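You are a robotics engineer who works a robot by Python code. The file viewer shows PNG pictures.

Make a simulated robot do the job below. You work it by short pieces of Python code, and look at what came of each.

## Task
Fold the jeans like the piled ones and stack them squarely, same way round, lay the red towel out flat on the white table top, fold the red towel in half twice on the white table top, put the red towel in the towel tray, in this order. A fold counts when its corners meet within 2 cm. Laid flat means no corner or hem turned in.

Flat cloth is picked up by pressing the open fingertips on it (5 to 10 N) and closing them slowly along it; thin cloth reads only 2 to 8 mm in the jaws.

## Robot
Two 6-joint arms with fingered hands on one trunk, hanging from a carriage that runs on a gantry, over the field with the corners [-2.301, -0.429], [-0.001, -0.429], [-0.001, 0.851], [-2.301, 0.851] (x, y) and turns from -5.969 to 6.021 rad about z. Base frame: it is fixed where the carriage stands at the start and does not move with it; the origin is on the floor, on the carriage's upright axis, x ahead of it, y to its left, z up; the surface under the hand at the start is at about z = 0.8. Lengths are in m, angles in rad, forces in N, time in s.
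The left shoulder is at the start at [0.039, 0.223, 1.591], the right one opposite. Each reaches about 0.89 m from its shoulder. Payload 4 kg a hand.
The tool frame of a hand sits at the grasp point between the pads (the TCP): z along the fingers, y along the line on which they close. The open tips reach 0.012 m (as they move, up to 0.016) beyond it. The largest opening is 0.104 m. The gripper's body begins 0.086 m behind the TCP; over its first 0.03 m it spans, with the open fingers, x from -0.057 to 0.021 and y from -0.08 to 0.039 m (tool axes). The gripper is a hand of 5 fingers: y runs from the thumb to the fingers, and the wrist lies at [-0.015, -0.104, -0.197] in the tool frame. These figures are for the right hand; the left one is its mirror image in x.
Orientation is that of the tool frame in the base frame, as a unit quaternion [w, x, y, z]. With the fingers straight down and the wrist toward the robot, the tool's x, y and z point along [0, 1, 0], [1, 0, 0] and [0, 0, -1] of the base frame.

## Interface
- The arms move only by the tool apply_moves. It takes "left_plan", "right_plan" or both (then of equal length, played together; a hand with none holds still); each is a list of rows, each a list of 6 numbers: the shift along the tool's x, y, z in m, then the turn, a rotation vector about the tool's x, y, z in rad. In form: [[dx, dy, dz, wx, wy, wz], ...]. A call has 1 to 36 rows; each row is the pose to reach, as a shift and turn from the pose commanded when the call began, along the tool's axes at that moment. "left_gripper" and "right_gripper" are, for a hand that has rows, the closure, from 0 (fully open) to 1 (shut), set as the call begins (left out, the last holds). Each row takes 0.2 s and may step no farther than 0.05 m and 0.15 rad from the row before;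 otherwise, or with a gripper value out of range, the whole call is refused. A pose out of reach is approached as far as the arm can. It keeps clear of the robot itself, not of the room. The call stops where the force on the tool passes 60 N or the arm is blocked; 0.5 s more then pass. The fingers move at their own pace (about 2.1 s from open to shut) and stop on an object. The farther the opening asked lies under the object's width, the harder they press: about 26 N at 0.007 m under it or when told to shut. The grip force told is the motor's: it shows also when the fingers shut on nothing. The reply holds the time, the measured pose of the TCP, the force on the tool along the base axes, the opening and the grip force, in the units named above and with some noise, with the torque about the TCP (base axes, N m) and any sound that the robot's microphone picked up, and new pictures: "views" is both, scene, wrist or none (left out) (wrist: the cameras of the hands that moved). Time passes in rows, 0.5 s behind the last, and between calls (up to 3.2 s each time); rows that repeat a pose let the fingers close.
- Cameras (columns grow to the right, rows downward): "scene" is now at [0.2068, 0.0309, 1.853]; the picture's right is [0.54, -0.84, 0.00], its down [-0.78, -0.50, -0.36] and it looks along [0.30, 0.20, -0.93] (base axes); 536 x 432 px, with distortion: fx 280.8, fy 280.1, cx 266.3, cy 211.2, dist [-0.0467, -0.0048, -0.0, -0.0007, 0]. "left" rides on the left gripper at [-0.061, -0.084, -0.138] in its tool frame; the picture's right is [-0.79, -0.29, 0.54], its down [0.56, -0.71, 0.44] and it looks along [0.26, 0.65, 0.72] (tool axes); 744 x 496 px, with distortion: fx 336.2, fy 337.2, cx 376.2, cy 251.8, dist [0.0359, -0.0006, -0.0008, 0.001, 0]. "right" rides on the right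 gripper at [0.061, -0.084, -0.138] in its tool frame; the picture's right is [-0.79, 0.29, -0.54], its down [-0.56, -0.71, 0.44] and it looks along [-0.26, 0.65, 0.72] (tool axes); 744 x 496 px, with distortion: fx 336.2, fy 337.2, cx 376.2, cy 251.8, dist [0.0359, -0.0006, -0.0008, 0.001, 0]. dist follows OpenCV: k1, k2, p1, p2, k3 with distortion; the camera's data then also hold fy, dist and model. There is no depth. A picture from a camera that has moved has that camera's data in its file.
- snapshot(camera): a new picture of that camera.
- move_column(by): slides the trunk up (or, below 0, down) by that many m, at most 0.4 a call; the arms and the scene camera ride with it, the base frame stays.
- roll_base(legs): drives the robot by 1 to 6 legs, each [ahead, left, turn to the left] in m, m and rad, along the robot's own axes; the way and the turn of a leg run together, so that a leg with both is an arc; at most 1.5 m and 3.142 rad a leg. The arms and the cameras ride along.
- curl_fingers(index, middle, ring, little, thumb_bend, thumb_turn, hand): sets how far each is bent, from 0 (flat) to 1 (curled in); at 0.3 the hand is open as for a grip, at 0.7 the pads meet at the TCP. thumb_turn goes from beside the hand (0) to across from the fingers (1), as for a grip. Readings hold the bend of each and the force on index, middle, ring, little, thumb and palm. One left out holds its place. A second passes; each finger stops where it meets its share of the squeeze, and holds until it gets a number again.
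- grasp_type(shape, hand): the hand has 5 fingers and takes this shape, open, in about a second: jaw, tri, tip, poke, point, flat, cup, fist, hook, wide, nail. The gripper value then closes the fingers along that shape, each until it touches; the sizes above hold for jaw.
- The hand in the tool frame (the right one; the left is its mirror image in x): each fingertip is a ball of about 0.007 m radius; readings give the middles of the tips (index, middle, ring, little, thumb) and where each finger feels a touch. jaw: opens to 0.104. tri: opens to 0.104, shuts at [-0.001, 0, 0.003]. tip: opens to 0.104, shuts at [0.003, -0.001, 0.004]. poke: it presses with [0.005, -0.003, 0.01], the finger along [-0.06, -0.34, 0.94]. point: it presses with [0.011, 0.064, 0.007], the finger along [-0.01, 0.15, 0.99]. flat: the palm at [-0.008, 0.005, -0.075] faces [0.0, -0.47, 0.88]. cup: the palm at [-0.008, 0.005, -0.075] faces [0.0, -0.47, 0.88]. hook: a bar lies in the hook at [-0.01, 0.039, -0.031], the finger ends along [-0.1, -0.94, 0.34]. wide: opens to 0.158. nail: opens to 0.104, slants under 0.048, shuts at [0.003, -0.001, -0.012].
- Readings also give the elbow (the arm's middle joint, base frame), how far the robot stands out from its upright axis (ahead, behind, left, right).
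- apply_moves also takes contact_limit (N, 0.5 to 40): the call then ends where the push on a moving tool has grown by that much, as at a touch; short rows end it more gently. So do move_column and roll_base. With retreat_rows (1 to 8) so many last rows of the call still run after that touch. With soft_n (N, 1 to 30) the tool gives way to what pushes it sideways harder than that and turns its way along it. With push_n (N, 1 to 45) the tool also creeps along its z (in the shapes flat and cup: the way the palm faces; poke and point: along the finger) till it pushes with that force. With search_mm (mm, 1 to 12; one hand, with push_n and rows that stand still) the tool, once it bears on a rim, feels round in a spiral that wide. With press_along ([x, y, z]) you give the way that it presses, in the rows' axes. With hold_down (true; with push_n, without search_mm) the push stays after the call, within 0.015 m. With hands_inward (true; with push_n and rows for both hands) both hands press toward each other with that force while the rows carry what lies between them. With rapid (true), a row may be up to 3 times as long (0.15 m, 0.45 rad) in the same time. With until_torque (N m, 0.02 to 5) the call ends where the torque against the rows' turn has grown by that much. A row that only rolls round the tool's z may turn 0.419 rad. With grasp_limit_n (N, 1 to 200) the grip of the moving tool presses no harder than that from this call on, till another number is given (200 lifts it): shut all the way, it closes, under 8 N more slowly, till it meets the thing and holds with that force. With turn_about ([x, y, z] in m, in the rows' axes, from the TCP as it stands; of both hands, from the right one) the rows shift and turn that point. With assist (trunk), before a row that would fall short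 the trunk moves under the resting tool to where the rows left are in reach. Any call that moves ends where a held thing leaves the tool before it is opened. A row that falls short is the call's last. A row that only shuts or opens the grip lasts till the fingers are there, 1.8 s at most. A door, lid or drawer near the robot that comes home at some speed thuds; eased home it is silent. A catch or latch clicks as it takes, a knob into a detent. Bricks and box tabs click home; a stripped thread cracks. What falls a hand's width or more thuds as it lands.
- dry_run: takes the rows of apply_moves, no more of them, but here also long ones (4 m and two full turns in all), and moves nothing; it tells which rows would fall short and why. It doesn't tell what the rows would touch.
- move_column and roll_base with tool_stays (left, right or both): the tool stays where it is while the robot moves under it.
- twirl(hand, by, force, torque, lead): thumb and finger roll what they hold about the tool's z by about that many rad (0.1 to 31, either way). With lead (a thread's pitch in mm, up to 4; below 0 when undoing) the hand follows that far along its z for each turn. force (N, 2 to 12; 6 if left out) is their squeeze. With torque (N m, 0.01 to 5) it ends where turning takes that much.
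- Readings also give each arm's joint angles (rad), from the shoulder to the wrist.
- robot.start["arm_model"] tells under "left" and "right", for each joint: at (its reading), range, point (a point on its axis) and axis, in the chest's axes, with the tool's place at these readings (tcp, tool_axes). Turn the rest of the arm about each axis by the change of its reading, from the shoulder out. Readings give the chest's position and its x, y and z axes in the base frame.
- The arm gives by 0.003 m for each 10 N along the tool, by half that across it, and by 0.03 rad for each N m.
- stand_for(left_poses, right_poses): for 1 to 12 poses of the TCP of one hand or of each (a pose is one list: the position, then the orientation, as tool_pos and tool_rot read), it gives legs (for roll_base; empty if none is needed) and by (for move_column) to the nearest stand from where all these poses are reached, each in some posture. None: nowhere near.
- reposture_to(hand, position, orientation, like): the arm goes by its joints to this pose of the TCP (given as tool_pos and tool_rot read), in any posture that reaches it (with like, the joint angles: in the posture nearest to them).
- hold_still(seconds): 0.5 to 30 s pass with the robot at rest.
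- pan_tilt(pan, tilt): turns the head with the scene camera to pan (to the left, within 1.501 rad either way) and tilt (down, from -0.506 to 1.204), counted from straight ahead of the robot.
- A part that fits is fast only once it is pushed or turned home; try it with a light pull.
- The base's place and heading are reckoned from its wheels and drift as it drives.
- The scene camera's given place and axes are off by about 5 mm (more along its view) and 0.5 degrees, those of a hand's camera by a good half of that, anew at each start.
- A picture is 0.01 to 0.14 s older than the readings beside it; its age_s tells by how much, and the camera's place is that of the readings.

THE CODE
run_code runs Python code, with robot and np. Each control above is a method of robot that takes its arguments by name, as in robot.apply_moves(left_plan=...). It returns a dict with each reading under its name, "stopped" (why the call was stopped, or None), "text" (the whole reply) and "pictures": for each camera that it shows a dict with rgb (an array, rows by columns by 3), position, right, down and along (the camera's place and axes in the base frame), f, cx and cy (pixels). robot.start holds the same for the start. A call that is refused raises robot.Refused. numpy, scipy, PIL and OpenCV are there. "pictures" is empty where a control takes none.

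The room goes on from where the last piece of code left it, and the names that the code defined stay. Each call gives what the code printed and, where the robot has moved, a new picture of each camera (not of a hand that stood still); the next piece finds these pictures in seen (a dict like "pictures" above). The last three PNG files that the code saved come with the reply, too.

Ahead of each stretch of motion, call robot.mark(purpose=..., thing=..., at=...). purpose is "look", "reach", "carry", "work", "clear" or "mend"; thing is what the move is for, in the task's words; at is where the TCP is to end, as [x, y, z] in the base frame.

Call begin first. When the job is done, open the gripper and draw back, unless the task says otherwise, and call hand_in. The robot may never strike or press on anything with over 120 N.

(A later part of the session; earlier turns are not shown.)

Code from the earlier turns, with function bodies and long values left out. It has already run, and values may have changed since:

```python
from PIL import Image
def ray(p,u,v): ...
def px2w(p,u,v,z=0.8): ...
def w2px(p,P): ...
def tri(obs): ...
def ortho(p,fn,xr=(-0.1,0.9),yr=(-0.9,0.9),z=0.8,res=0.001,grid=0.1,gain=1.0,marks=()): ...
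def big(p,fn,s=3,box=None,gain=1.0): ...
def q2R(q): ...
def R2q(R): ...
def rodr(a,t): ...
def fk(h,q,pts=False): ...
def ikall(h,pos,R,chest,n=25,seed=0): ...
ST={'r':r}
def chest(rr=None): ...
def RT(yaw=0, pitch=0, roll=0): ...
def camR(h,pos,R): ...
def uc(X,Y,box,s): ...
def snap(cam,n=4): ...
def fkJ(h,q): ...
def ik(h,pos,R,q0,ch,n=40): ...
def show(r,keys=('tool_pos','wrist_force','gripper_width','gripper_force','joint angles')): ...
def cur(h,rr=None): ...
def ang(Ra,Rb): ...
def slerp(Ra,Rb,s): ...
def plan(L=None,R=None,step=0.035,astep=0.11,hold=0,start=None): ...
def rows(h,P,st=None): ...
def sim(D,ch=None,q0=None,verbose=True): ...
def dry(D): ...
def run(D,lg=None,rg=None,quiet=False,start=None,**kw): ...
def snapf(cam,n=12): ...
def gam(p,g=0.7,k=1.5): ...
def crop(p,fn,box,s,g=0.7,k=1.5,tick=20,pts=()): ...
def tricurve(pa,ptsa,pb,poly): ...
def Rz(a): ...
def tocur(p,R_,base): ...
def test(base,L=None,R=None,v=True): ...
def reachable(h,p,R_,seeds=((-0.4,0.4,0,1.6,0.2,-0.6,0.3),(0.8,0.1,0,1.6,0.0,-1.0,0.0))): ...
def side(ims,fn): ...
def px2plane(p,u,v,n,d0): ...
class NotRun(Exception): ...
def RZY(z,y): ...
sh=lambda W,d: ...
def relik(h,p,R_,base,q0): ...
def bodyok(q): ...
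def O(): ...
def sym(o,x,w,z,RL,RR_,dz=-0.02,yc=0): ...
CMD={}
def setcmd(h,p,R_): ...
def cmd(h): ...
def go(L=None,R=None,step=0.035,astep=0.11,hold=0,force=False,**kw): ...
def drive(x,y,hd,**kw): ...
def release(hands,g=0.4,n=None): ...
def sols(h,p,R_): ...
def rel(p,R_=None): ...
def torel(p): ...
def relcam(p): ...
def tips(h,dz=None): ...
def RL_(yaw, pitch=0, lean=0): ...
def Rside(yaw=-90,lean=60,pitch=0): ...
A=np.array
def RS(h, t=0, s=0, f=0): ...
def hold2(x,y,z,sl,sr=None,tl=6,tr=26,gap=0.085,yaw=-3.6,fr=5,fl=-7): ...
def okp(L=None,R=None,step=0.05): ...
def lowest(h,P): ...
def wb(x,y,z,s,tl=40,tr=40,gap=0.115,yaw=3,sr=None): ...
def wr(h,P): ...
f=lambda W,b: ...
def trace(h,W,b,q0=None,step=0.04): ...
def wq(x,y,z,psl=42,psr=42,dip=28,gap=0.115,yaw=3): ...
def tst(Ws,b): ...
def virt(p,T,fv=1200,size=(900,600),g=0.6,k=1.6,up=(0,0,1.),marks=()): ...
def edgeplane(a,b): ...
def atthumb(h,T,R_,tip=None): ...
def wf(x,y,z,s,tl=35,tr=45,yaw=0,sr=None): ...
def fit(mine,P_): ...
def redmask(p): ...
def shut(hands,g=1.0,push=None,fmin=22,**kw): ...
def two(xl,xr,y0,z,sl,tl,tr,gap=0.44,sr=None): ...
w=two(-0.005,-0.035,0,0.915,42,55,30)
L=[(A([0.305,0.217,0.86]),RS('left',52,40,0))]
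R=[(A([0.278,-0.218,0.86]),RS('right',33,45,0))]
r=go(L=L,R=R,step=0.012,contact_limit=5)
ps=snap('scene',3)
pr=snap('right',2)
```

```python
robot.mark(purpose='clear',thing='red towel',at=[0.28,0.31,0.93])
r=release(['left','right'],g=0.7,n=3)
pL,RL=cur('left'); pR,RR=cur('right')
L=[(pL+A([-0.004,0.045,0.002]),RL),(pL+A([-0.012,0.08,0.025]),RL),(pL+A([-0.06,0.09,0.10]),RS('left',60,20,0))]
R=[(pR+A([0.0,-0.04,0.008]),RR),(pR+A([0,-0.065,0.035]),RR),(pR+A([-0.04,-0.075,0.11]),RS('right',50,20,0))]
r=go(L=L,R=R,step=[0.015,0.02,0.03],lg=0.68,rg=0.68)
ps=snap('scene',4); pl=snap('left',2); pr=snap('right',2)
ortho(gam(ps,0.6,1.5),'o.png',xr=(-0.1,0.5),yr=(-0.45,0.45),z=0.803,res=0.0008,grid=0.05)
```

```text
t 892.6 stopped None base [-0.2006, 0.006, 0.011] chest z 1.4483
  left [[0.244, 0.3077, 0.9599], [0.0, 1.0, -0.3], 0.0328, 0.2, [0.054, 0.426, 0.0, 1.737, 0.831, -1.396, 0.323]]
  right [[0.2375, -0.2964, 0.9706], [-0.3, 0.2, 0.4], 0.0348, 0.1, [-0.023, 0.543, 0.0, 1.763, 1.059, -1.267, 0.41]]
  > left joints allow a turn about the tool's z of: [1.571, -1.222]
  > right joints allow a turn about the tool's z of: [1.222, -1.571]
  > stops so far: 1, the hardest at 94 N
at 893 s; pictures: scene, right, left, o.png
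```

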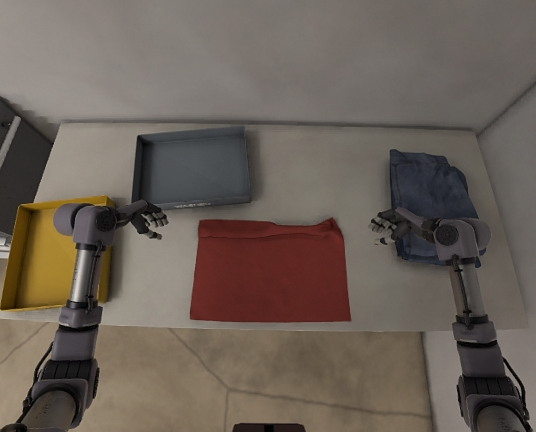

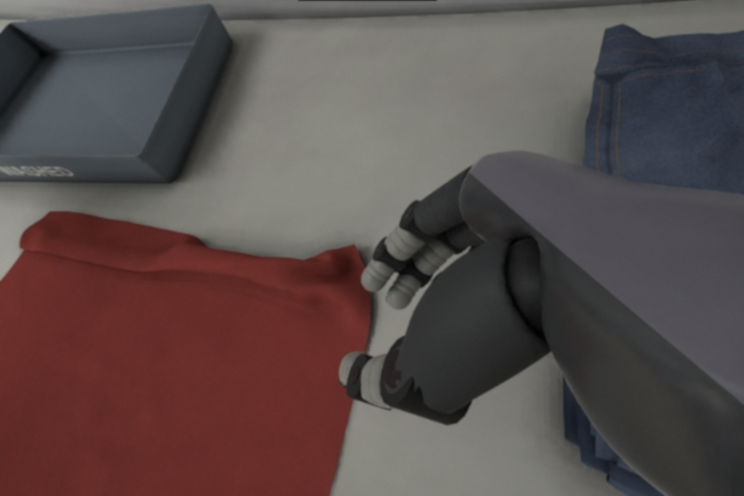

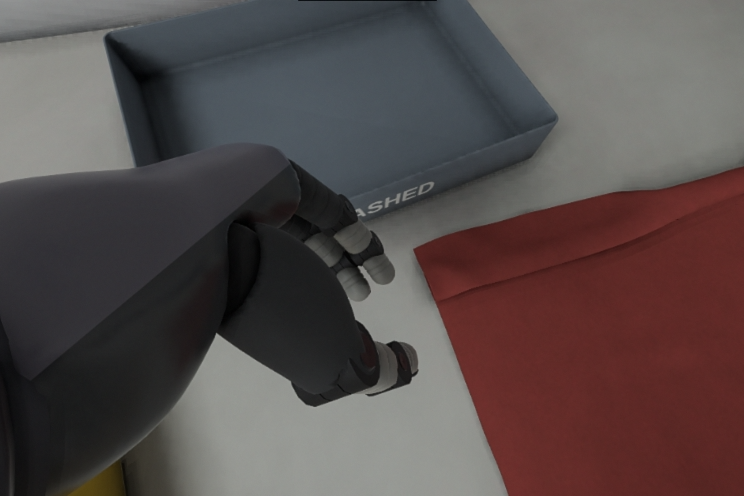

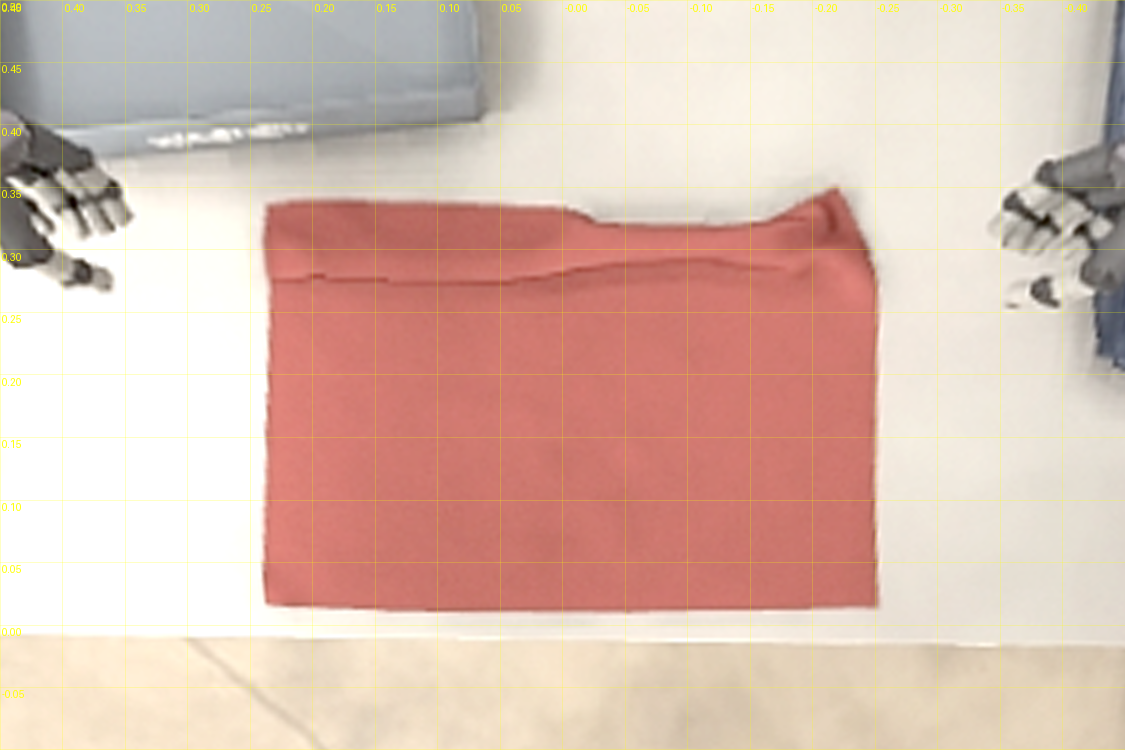

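```python
pl=snap('left',8); pr=snap('right',8)
crop(pr,'r.png',(0,190,400,370),3.2,g=0.6,k=1.9,tick=20); crop(pl,'l.png',(390,140,744,330),3.5,g=0.6,k=1.9,tick=20)
```

```text
at 893 s; pictures: r.png, l.png
```

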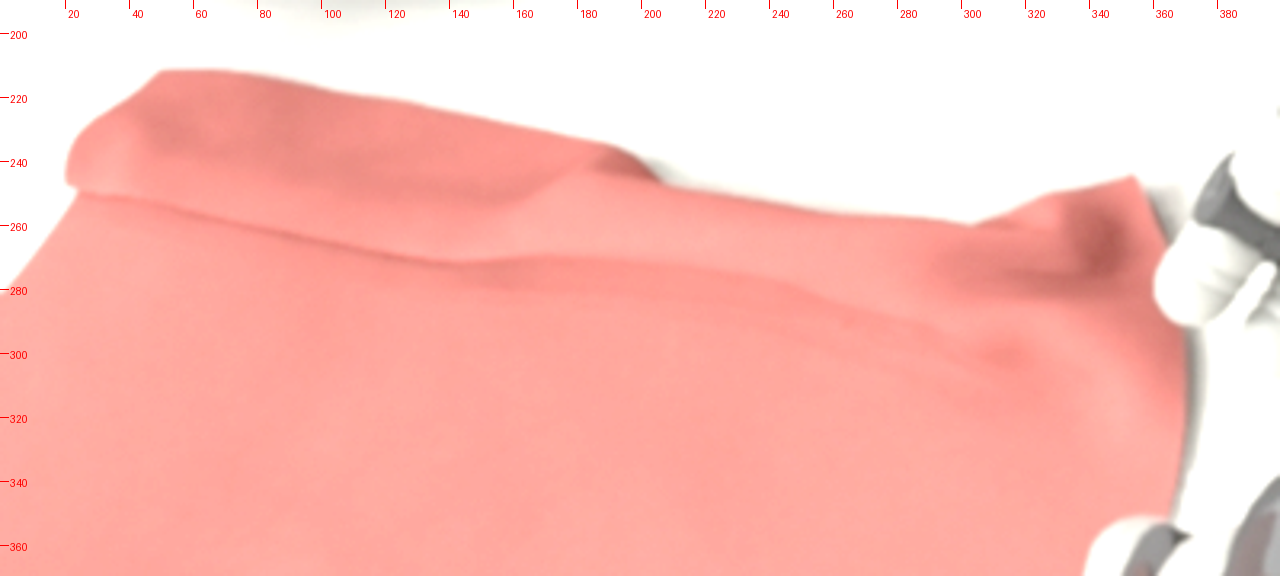

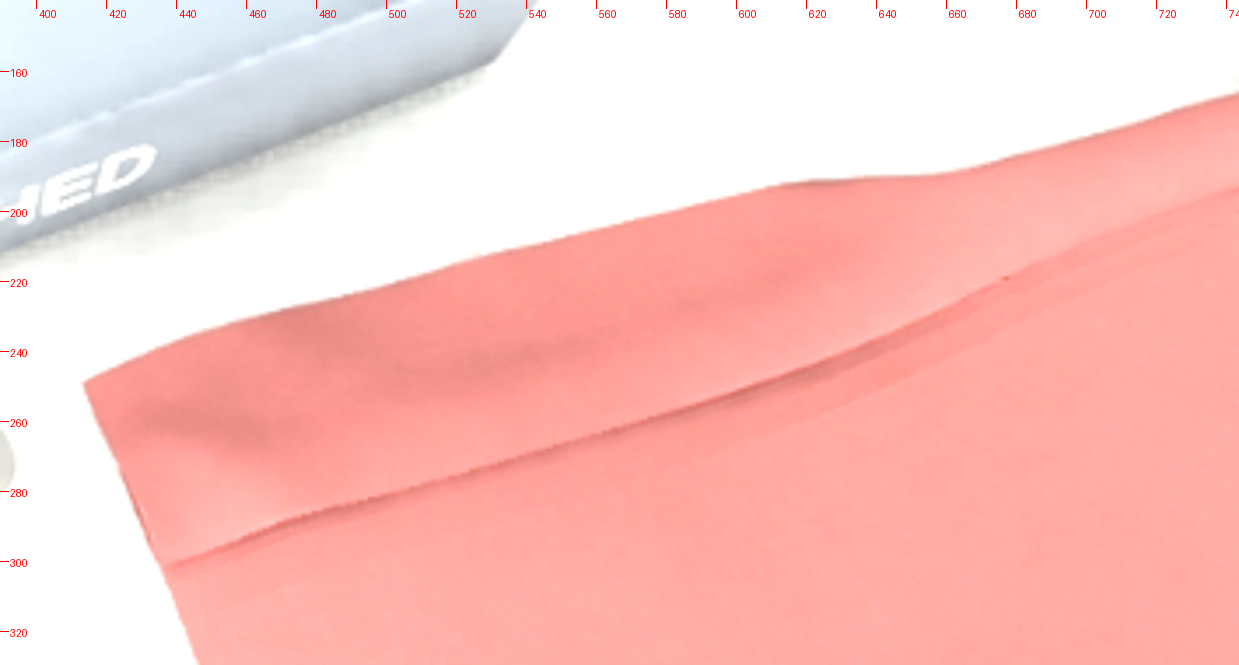

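```python
ps=snap('scene',8); crop(ps,'c1.png',(190,205,360,255),7.5,tick=10)
print('B',tri([(pl,413,249),(pr,49,212)]),tri([(pl,413,249),(ps,199.5,220.5)]))
print('lip left',tri([(pl,437,301),(pr,20,245)]))
print('A',tri([(pr,354,244.5),(ps,332,217.5)]))
print('kink',tri([(pl,612,192),(pr,189,235)]),tri([(pl,660,189),(pr,207,247)]))
print('lip mid',tri([(pl,625,243),(pr,140,271.5)]))
I=[ortho(gam(p,0.6,1.8),None,xr=(0.22,0.42),yr=(-0.3,0.3),z=0.803,res=0.0005,grid=0.05) for p in (ps,pl,pr)]
o=Image.new('RGB',(I[0].width,I[0].height*3)); [o.paste(im,(0,i*I[0].height)) for i,im in enumerate(I)]; o.save('o.png')
```

```text
B (array([0.329, 0.238, 0.805]), [0.0024650506213656775, 0.0024650506213656233]) (array([0.335, 0.237, 0.8  ]), [0.0007646315305133449, 0.000764631530513186])
lip left (array([0.272, 0.236, 0.811]), [0.00018323637102022198, 0.00018323637102017585])
A (array([ 0.346, -0.217,  0.813]), [0.00041115003821123175, 0.0004111500382112555])
kink (array([0.33 , 0.002, 0.805]), [0.002296510813627492, 0.0022965108136274743]) (array([ 0.315, -0.04 ,  0.815]), [0.001983320890946906, 0.0019833208909468226])
lip mid (array([0.271, 0.031, 0.815]), [0.0015585533156470327, 0.001558553315647092])
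at 893 s; pictures: c1.png, o.png
```

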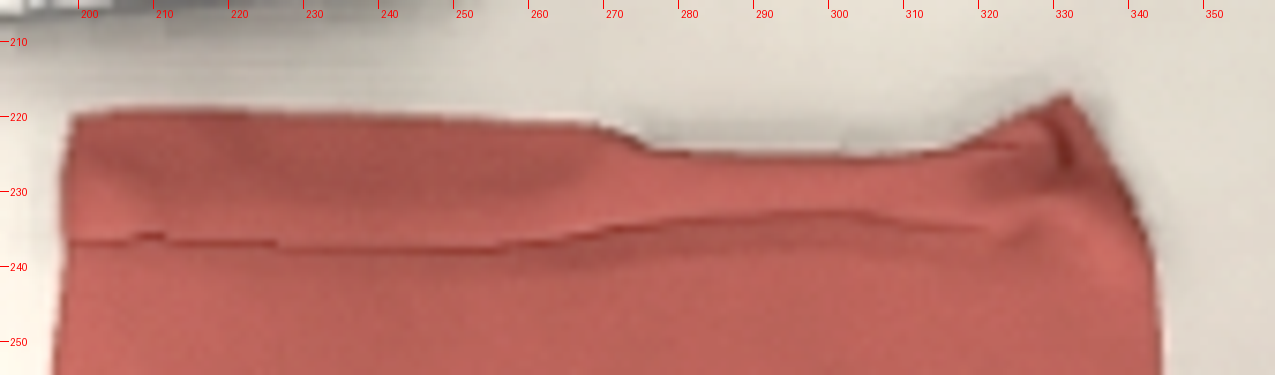

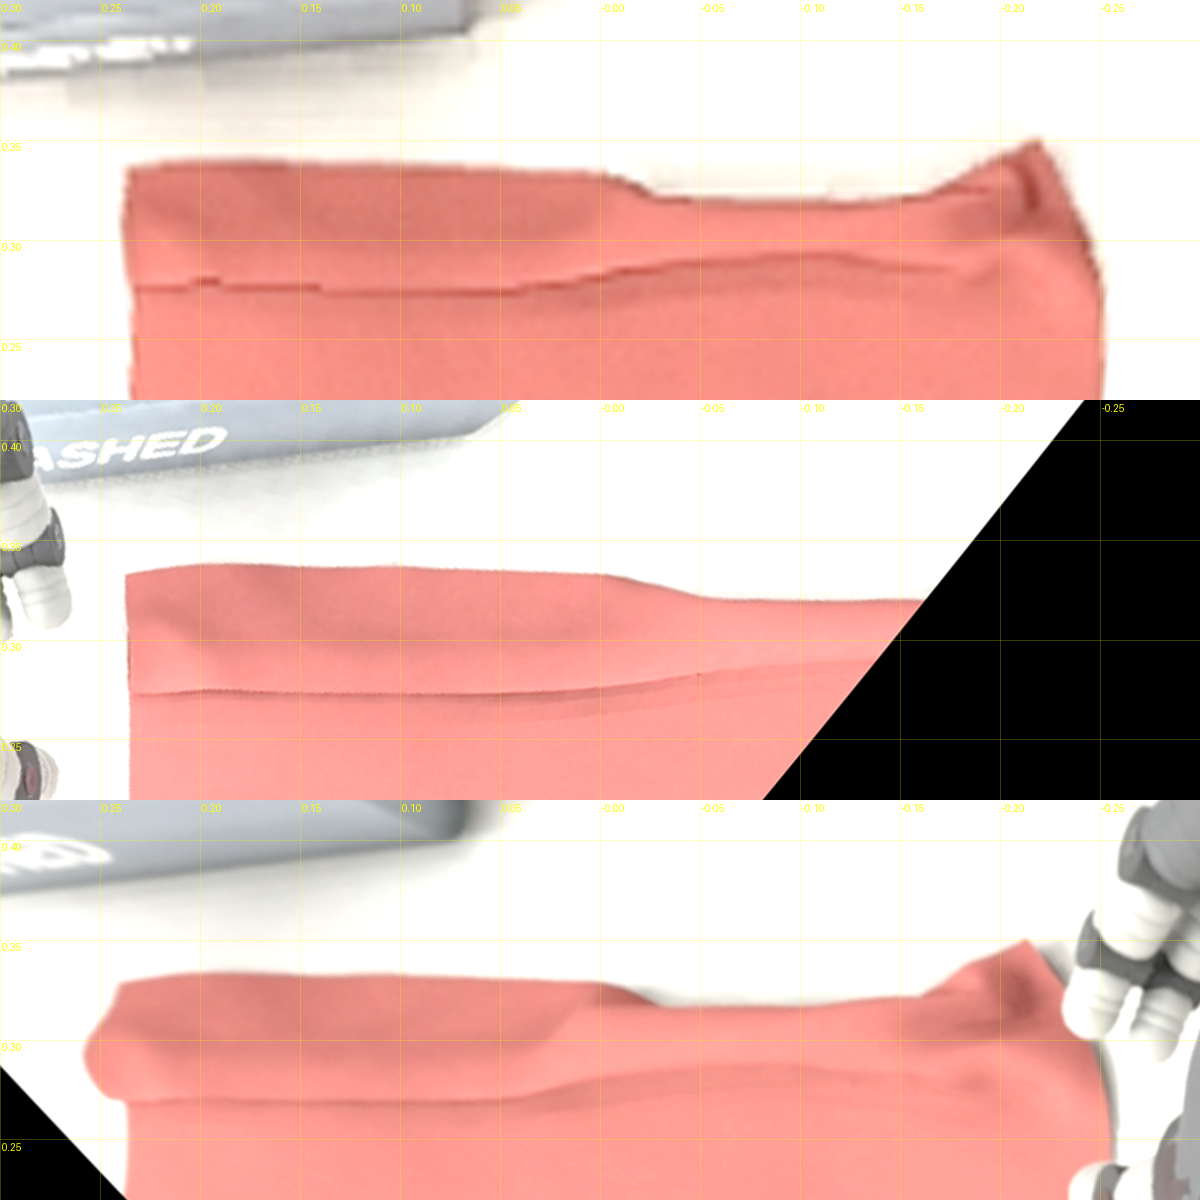

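```python
robot.mark(purpose='reach',thing='red towel',at=[0.318,0.205,0.815])
RL=RT(-15,18,0); RR=RT(15,18,0)
L=[(A([0.30,0.235,0.90]),RL),(A([0.319,0.207,0.845]),RL)]; R=[(A([0.30,-0.235,0.90]),RR),(A([0.327,-0.212,0.845]),RR)]
print(okp(L+[(A([0.347,0.212,0.812]),RL)],R+[(A([0.343,-0.243,0.812]),RR)]))
r=go(L=L,R=R,step=0.03,astep=0.12,lg=0.97,rg=0.97)
pl=snap('left',3); pr=snap('right',3)
a=crop(pl,None,(250,180,600,440),2,g=0.6,k=1.8,pts=tips('left',0.805)); b=crop(pr,None,(150,180,500,440),2,g=0.6,k=1.8,pts=tips('right',0.81)); side([a,b],'c1.png')
print([t.round(3) for t in tips('left')]); print([t.round(3) for t in tips('right')])
```

```text
every row is in reach
t 895.2 stopped None base [-0.2006, 0.006, 0.011] chest z 1.4484
  left [[0.3188, 0.2078, 0.8446], [0.0, 0.9, 0.9], 0.0034, 0.0, [0.005, -0.049, 0.0, 1.408, 0.403, -0.513, -0.553]]
  right [[0.3286, -0.2113, 0.8438], [0.6, -0.4, -0.2], 0.0047, 10.4, [0.019, -0.01, 0.0, 1.393, 0.433, -0.508, -0.541]]
  > left joints allow a turn about the tool's z of: [2.793, -0.175]
  > right joints allow a turn about the tool's z of: [0.175, -2.618]
  > stops so far: 1, the hardest at 94 N
[array([0.326, 0.199, 0.844]), array([0.331, 0.215, 0.844]), array([0.335, 0.232, 0.848]), array([0.336, 0.25 , 0.859]), array([0.311, 0.21 , 0.839])]
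[array([ 0.336, -0.203,  0.843]), array([ 0.339, -0.218,  0.842]), array([ 0.344, -0.235,  0.845]), array([ 0.345, -0.254,  0.858]), array([ 0.325, -0.211,  0.842])]
at 895 s; pictures: scene, right, left, c1.png
```

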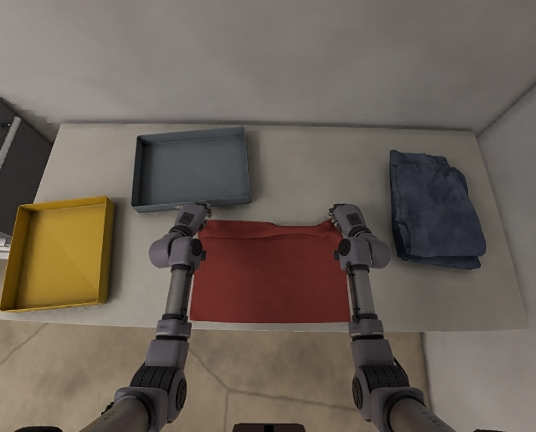

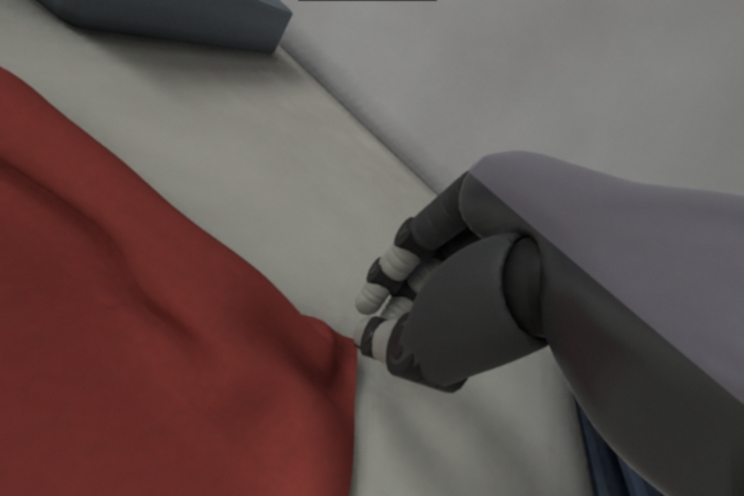

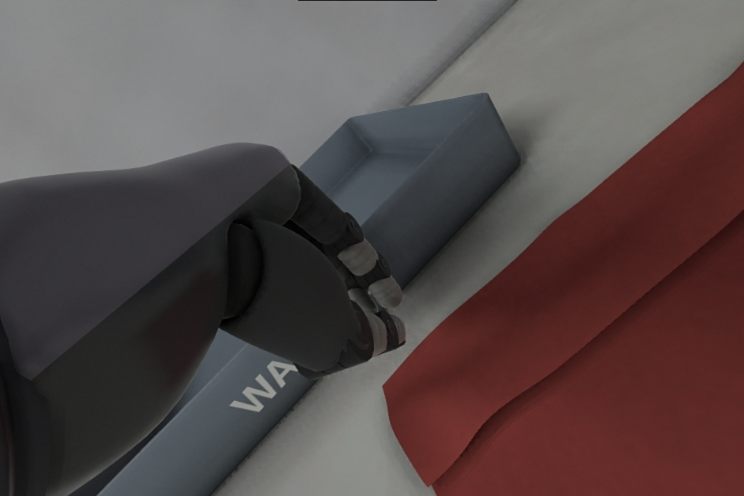

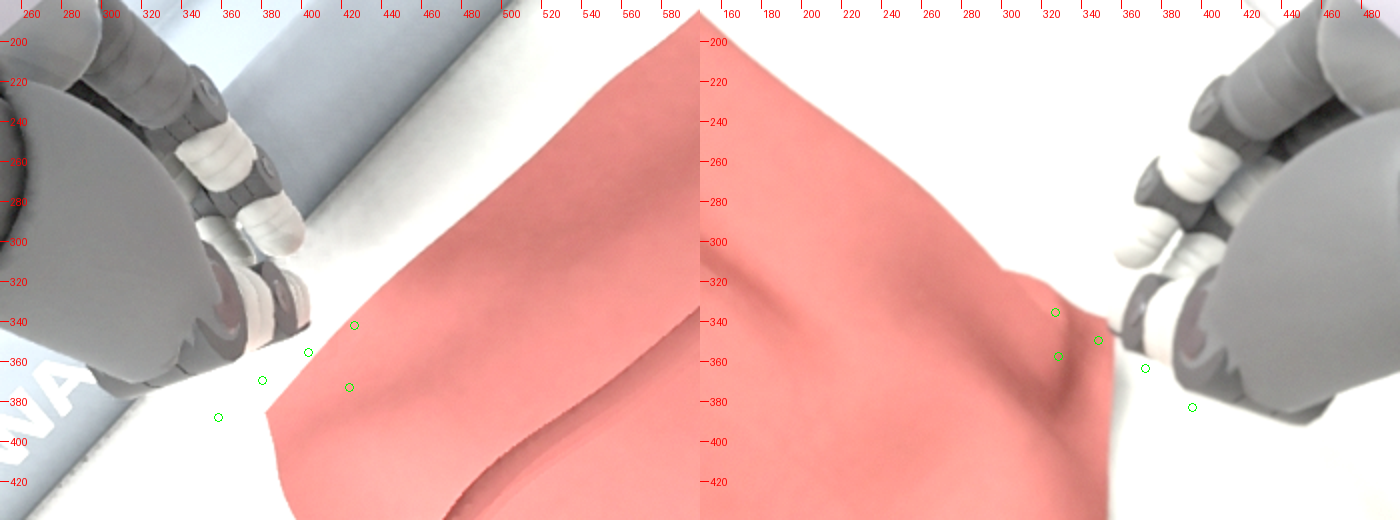

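```python
print(r['right_bend'],r['right_fingertips'],r['left_bend'])
robot.mark(purpose='work',thing='red towel',at=[0.346,0.212,0.814])
r=go(L=[(A([0.319,0.207,0.822]),RL)],R=[(A([0.325,-0.212,0.822]),RR)],step=0.012,contact_limit=5)
pa=list(RL.T@A([0,0,-1.]))
pL=cur('left')[0]; pR=cur('right')[0]
r=go(L=[(pL,RL)],R=[(pR,RR)],hold=4,push_n=5,press_along=pa)
pL=cur('left')[0]; pR=cur('right')[0]
r=go(L=[(pL+A([0.026,0.004,0]),RL)],R=[(pR+A([0.019,-0.03,0]),RR)],step=0.006,push_n=5,press_along=pa)
ps=snap('scene',4)
ortho(gam(ps,0.6,1.5),'o.png',xr=(-0.1,0.5),yr=(-0.45,0.45),z=0.803,res=0.0008,grid=0.05)
```

```text
[0.7, 0.7, 0.69, 0.69, 0.68, 1.0] [[0.0058, 0.0083, 0.0032], [-0.0097, 0.0074, 0.0039], [-0.0268, 0.0083, 0.0018], [-0.0452, 0.0091, -0.0117], [0.0012, -0.0041, 0.0002]] [0.69, 0.69, 0.69, 0.69, 0.69, 1.0]
t 896.5 stopped None base [-0.2006, 0.006, 0.011] chest z 1.4483
  left [[0.3182, 0.2078, 0.8222], [1.0, -0.7, 1.1], 0.0034, 0.0, [0.03, -0.044, 0.0, 1.316, 0.464, -0.45, -0.616]]
  right [[0.3251, -0.213, 0.8226], [-0.3, -0.3, 0.5], 0.0047, 0.1, [0.037, -0.003, 0.0, 1.307, 0.499, -0.447, -0.609]]
  > left joints allow a turn about the tool's z of: [2.618, -0.175]
  > right joints allow a turn about the tool's z of: [0.175, -2.269]
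  > stops so far: 1, the hardest at 94 N
t 898.0 stopped None base [-0.2006, 0.006, 0.011] chest z 1.4483
  left [[0.3178, 0.2091, 0.8156], [-0.8, 0.3, 5.1], 0.0035, 0.0, [0.038, -0.038, 0.0, 1.283, 0.497, -0.428, -0.646]]
  right [[0.3249, -0.2143, 0.814], [-0.4, -0.5, 2.6], 0.0015, 3.2, [0.049, 0.0, 0.0, 1.271, 0.531, -0.426, -0.641]]
  > left joints allow a turn about the tool's z of: [2.094, -0.175]
  > right joints allow a turn about the tool's z of: [0.175, -1.92]
  > stops so far: 1, the hardest at 94 N
t 899.7 stopped None base [-0.2006, 0.006, 0.011] chest z 1.4483
  left [[0.3434, 0.2127, 0.8152], [-2.3, -0.9, 6.0], 0.0048, 0.0, [0.117, -0.03, 0.0, 1.196, 0.499, -0.428, -0.641]]
  right [[0.345, -0.2449, 0.813], [-0.2, 1.7, 4.8], 0.0, 0.1, [0.112, 0.065, 0.0, 1.194, 0.642, -0.422, -0.689]]
  > left joints allow a turn about the tool's z of: [1.571, -0.175]
  > right joints allow a turn about the tool's z of: [0.175, -1.396]
  > stops so far: 1, the hardest at 94 N
at 900 s; pictures: scene, right, left, o.png
```

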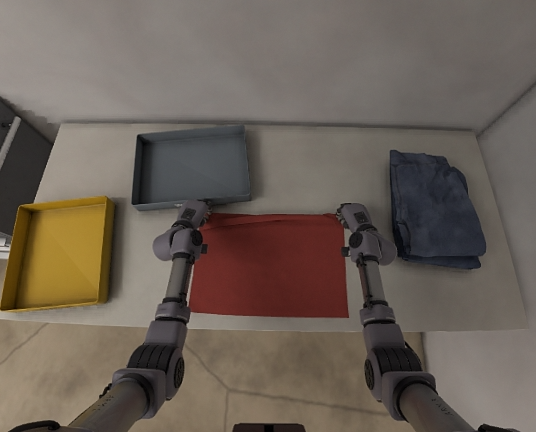

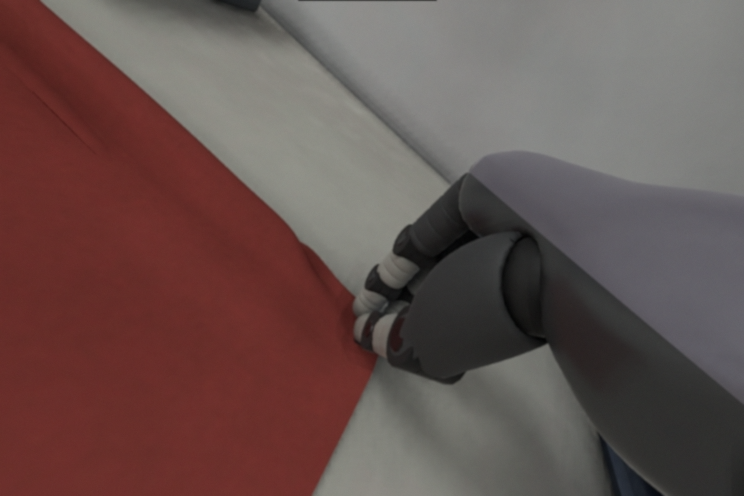

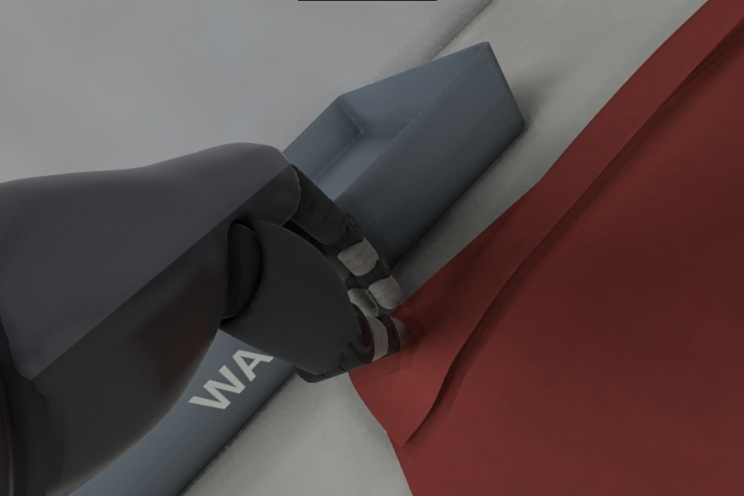

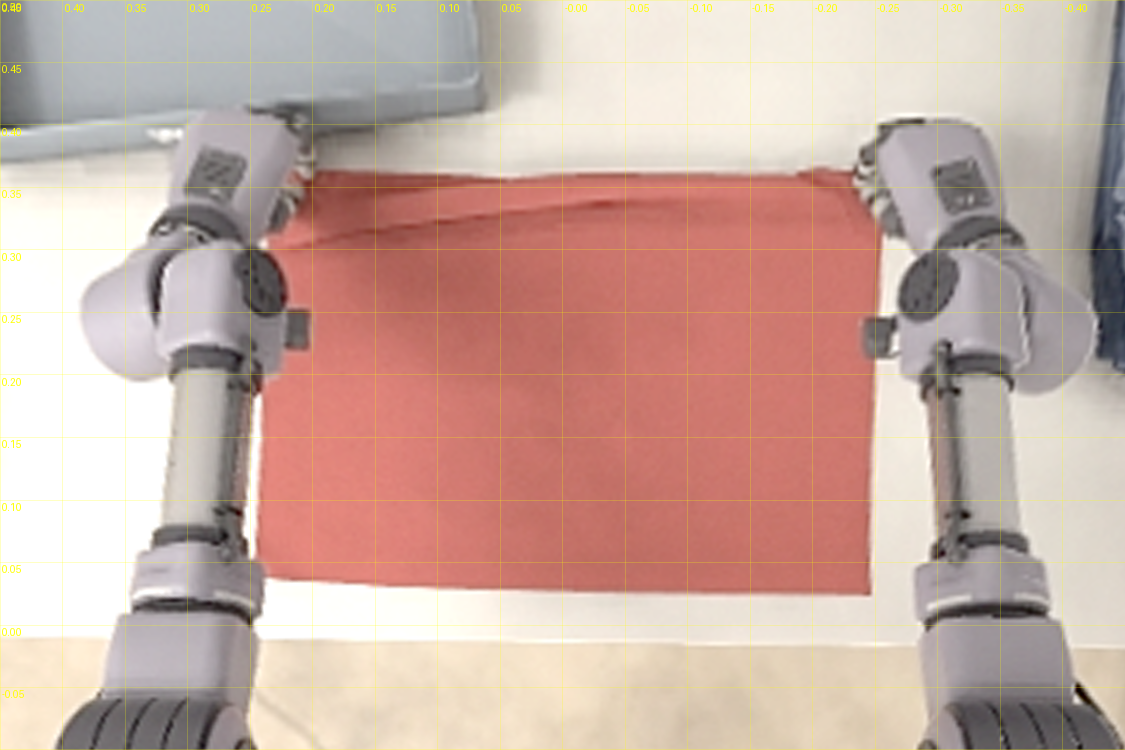

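```python
pl=snap('left',8); pr=snap('right',8)
crop(pl,'l.png',(330,250,560,496),4.5,g=0.6,k=1.9,tick=20)
I=[ortho(gam(p,0.6,1.8),None,xr=(0.24,0.44),yr=(-0.3,0.3),z=0.803,res=0.0005,grid=0.05) for p in (ps,pl,pr)]
o=Image.new('RGB',(I[0].width,I[0].height*3)); [o.paste(im,(0,i*I[0].height)) for i,im in enumerate(I)]; o.save('o.png')
```

```text
at 900 s; pictures: l.png, o.png
```

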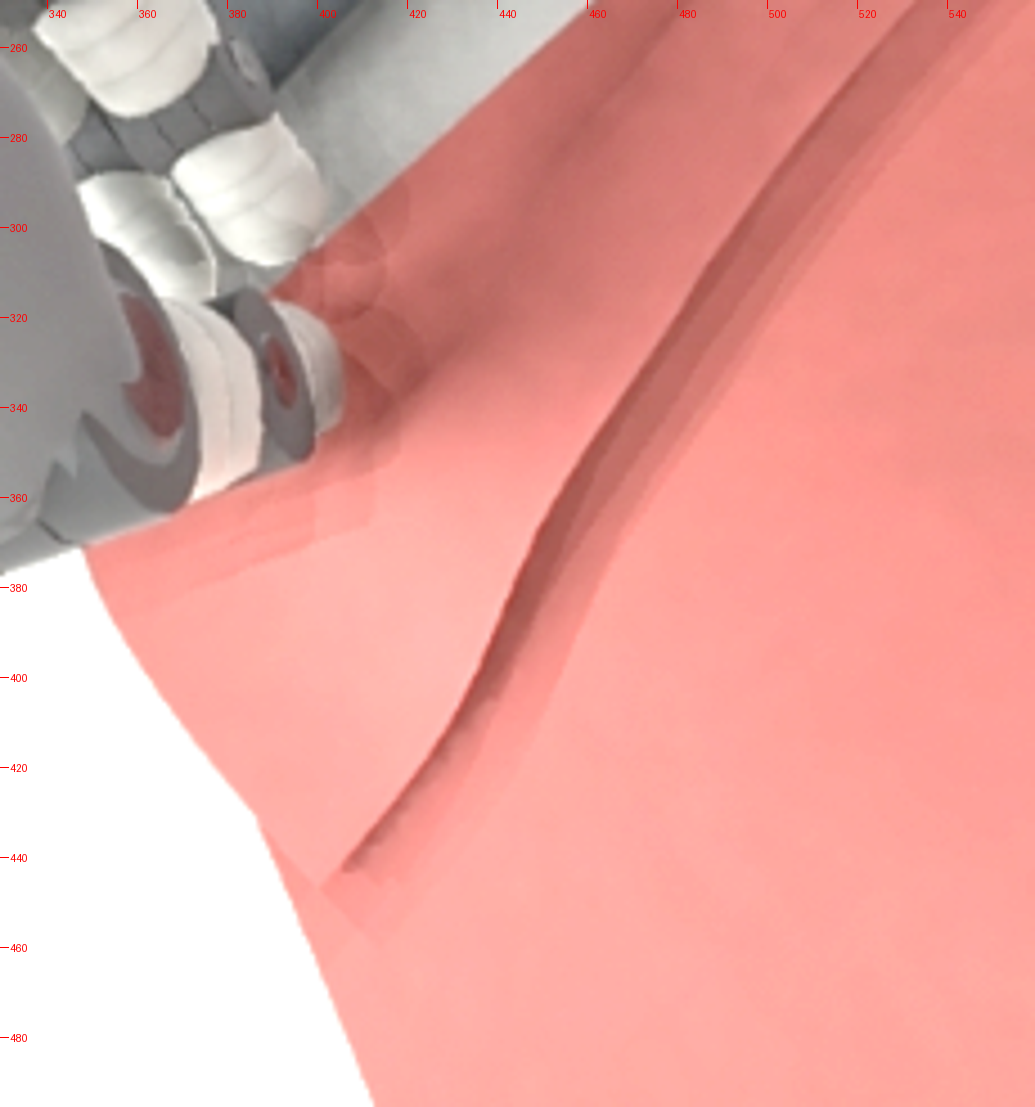

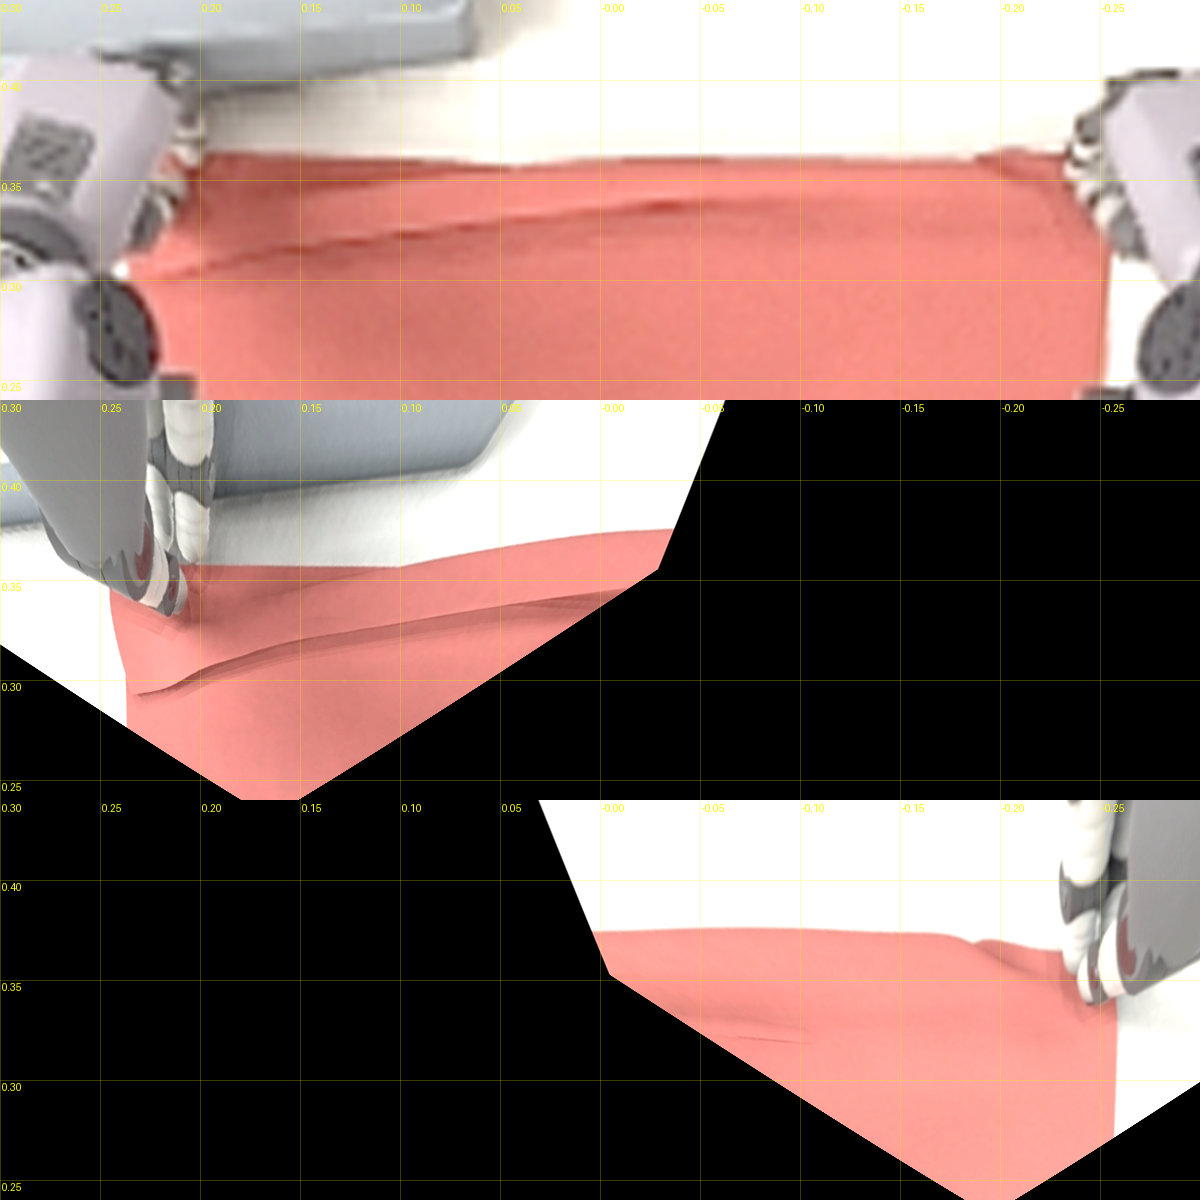

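```python
robot.mark(purpose='mend',thing='red towel',at=[0.308,0.21,0.815])
pL=cur('left')[0]; R0_=RT(-3,0,0)
r=go(L=[(pL+A([-0.003,0,0.025]),RL)],step=0.025)
r=go(L=[(A([0.308,0.208,0.845]),R0_)],step=0.012,astep=0.07,lg=0.47,hold=1)
pl=snap('left',3)
crop(pl,'l.png',(250,180,600,496),3,g=0.6,k=1.8,pts=tips('left',0.805))
print([t.round(3) for t in tips('left')])
```

```text
t 900.7 stopped None base [-0.2006, 0.006, 0.011] chest z 1.4471
  left [[0.3415, 0.2126, 0.8386], [0.5, 0.0, -0.6], 0.0043, 0.1, [0.079, -0.038, 0.0, 1.307, 0.431, -0.487, -0.572]]
  right [[0.3452, -0.2452, 0.813], [-0.4, 0.3, 4.2], 0.0, 0.5, [0.112, 0.065, 0.0, 1.194, 0.642, -0.422, -0.689]]
  > left joints allow a turn about the tool's z of: [2.094, -0.175]
  > stops so far: 1, the hardest at 94 N
t 902.6 stopped None base [-0.2006, 0.006, 0.011] chest z 1.4471
  left [[0.3095, 0.2072, 0.8439], [0.3, 1.0, -0.4], 0.054, 0.1, [0.091, -0.141, 0.0, 1.351, -0.11, -0.794, -0.051]]
  right [[0.3452, -0.2454, 0.813], [-1.2, 0.0, 4.6], 0.0, 0.2, [0.112, 0.065, 0.0, 1.194, 0.642, -0.421, -0.689]]
  > left joints allow a turn about the tool's z of: [1.745, -0.175]
  > stops so far: 1, the hardest at 94 N
[array([0.343, 0.196, 0.839]), array([0.345, 0.215, 0.84 ]), array([0.346, 0.234, 0.843]), array([0.347, 0.255, 0.856]), array([0.274, 0.209, 0.84 ])]
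at 903 s; pictures: scene, left, l.png
```

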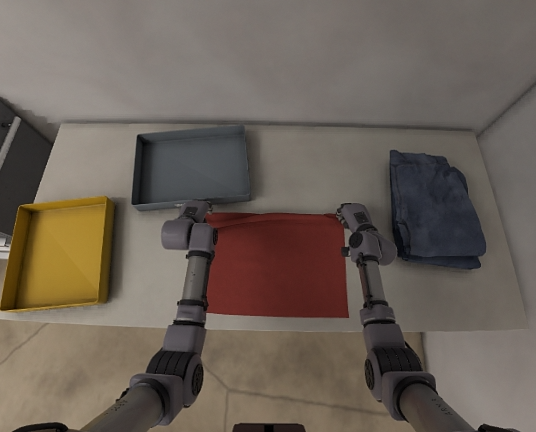

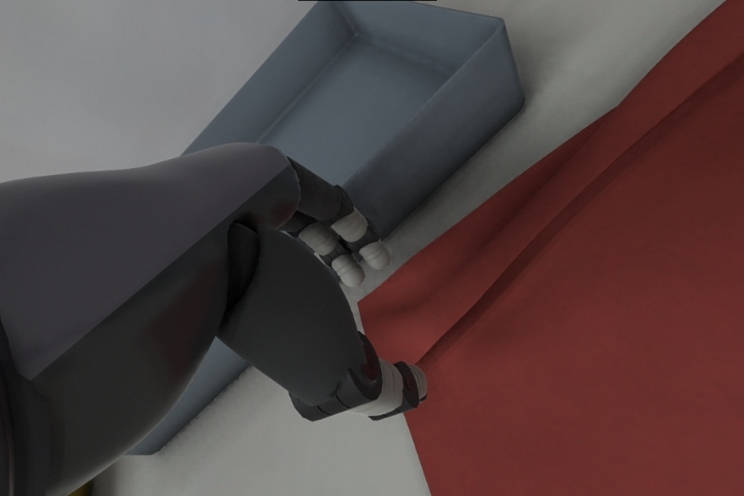

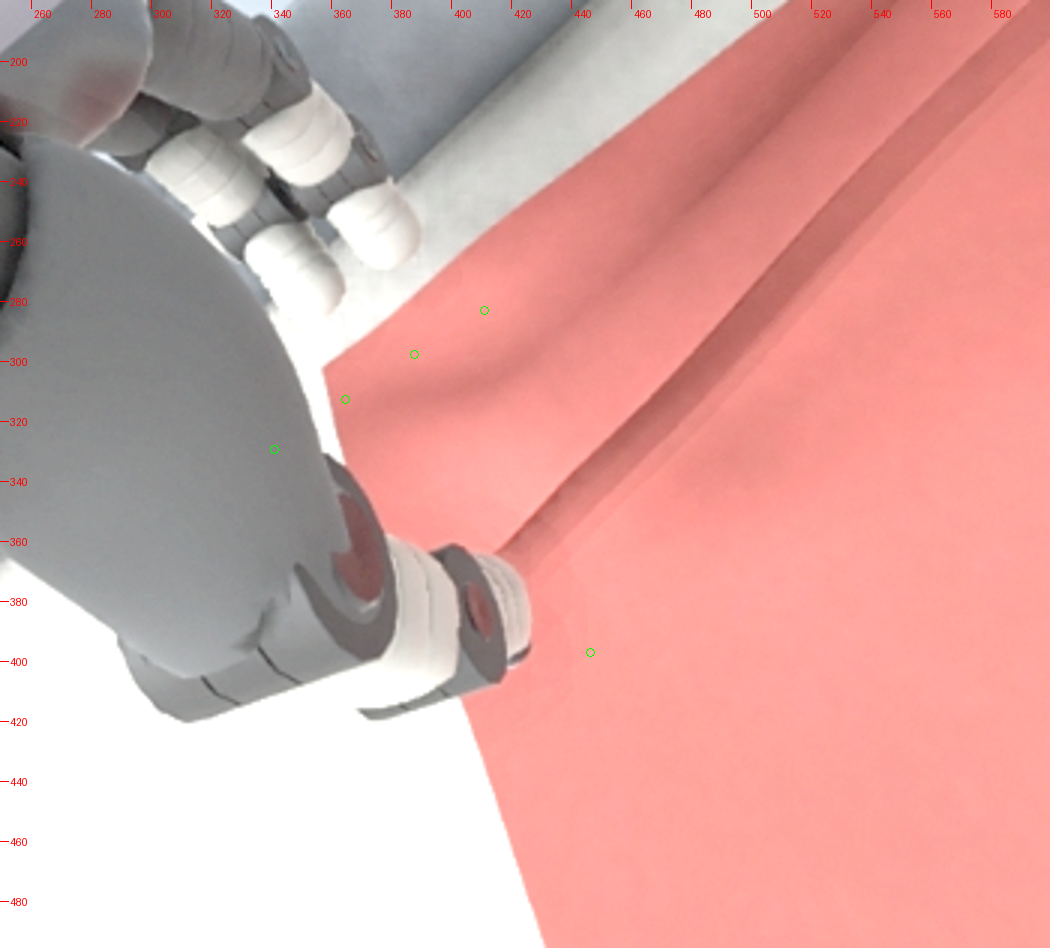

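```python
R0_=RT(-3,1.5,0); pa0=list(R0_.T@A([0,0,-1.]))
r=go(L=[(A([0.307,0.212,0.82]),R0_)],step=0.012,contact_limit=5)
pL=cur('left')[0]
r=go(L=[(pL,R0_)],hold=3,push_n=8,press_along=pa0); print(r['left_finger forces'])
pL=cur('left')[0]
r=go(L=[(pL+A([-0.017,0,0]),R0_)],step=0.0045,hold=2,push_n=8,press_along=pa0,lg=0.13); print(r['left_finger forces'])
print([t.round(3) for t in tips('left')])
ps=snap('scene',4); pl=snap('left',3)
ortho(gam(ps,0.6,1.5),'o.png',xr=(-0.1,0.5),yr=(-0.45,0.45),z=0.803,res=0.0008,grid=0.05)
```

```text
t 904.0 stopped None base [-0.2006, 0.006, 0.011] chest z 1.4471
  left [[0.3078, 0.2125, 0.8185], [-0.2, 0.6, -0.2], 0.054, 0.1, [0.094, -0.127, 0.0, 1.255, -0.106, -0.681, -0.037]]
  right [[0.3452, -0.2454, 0.813], [-0.7, 0.4, 3.8], 0.0, 1.1, [0.112, 0.065, 0.0, 1.194, 0.642, -0.421, -0.689]]
  > left joints allow a turn about the tool's z of: [1.571, -0.349]
  > stops so far: 1, the hardest at 94 N
t 905.3 stopped None base [-0.2006, 0.006, 0.011] chest z 1.4472
  left [[0.3083, 0.2123, 0.8129], [-0.8, -0.6, 8.3], 0.0554, 0.1, [0.108, -0.122, 0.0, 1.216, -0.106, -0.665, -0.03]]
  right [[0.3453, -0.2453, 0.813], [-1.3, 1.6, 4.5], 0.0, 0.3, [0.112, 0.065, 0.0, 1.194, 0.642, -0.421, -0.689]]
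  > left joints allow a turn about the tool's z of: [1.571, -0.524]
  > stops so far: 1, the hardest at 94 N
[0.1, 0.2, 0.0, 0.0, 0.1, 0.1]
t 907.0 stopped None base [-0.2006, 0.006, 0.011] chest z 1.4474
  left [[0.2929, 0.213, 0.8137], [-3.4, -0.8, 16.9], 0.0844, 15.3, [0.056, -0.129, 0.0, 1.281, -0.115, -0.672, -0.033]]
  right [[0.3458, -0.2436, 0.8129], [-0.7, 0.0, 3.9], 0.0, 0.3, [0.113, 0.065, 0.0, 1.192, 0.644, -0.421, -0.691]]
  > left joints allow a turn about the tool's z of: [1.745, -0.349]
  > stops so far: 1, the hardest at 94 N
[0.0, 0.0, 0.1, 0.1, 0.2, 0.0]
[array([0.331, 0.202, 0.809]), array([0.337, 0.221, 0.811]), array([0.34 , 0.241, 0.815]), array([0.337, 0.263, 0.827]), array([0.246, 0.216, 0.808])]
at 907 s; pictures: scene, left, o.png
```

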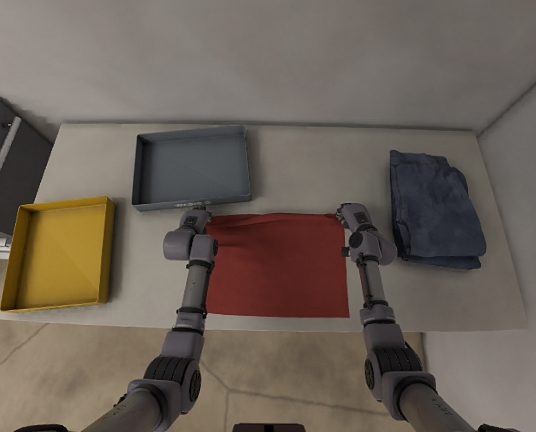

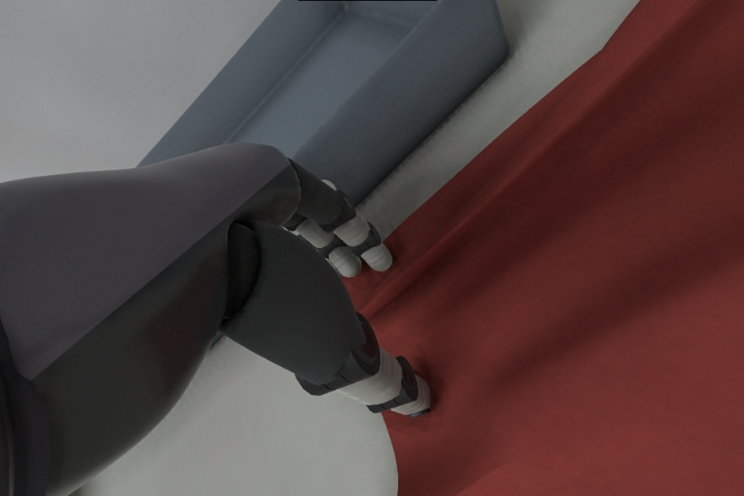

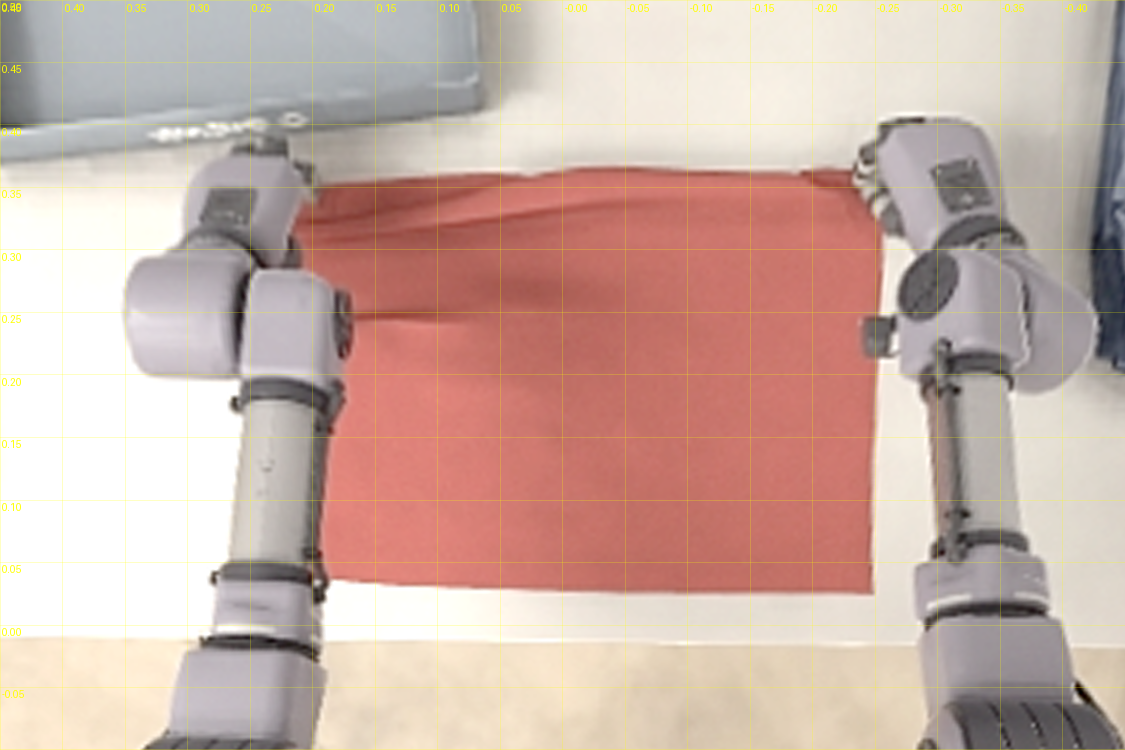

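```python
pl=snap('left',8)
crop(pl,'l.png',(320,150,600,460),3.8,g=0.55,k=2.0,tick=20)
```

```text
at 908 s; pictures: l.png
```

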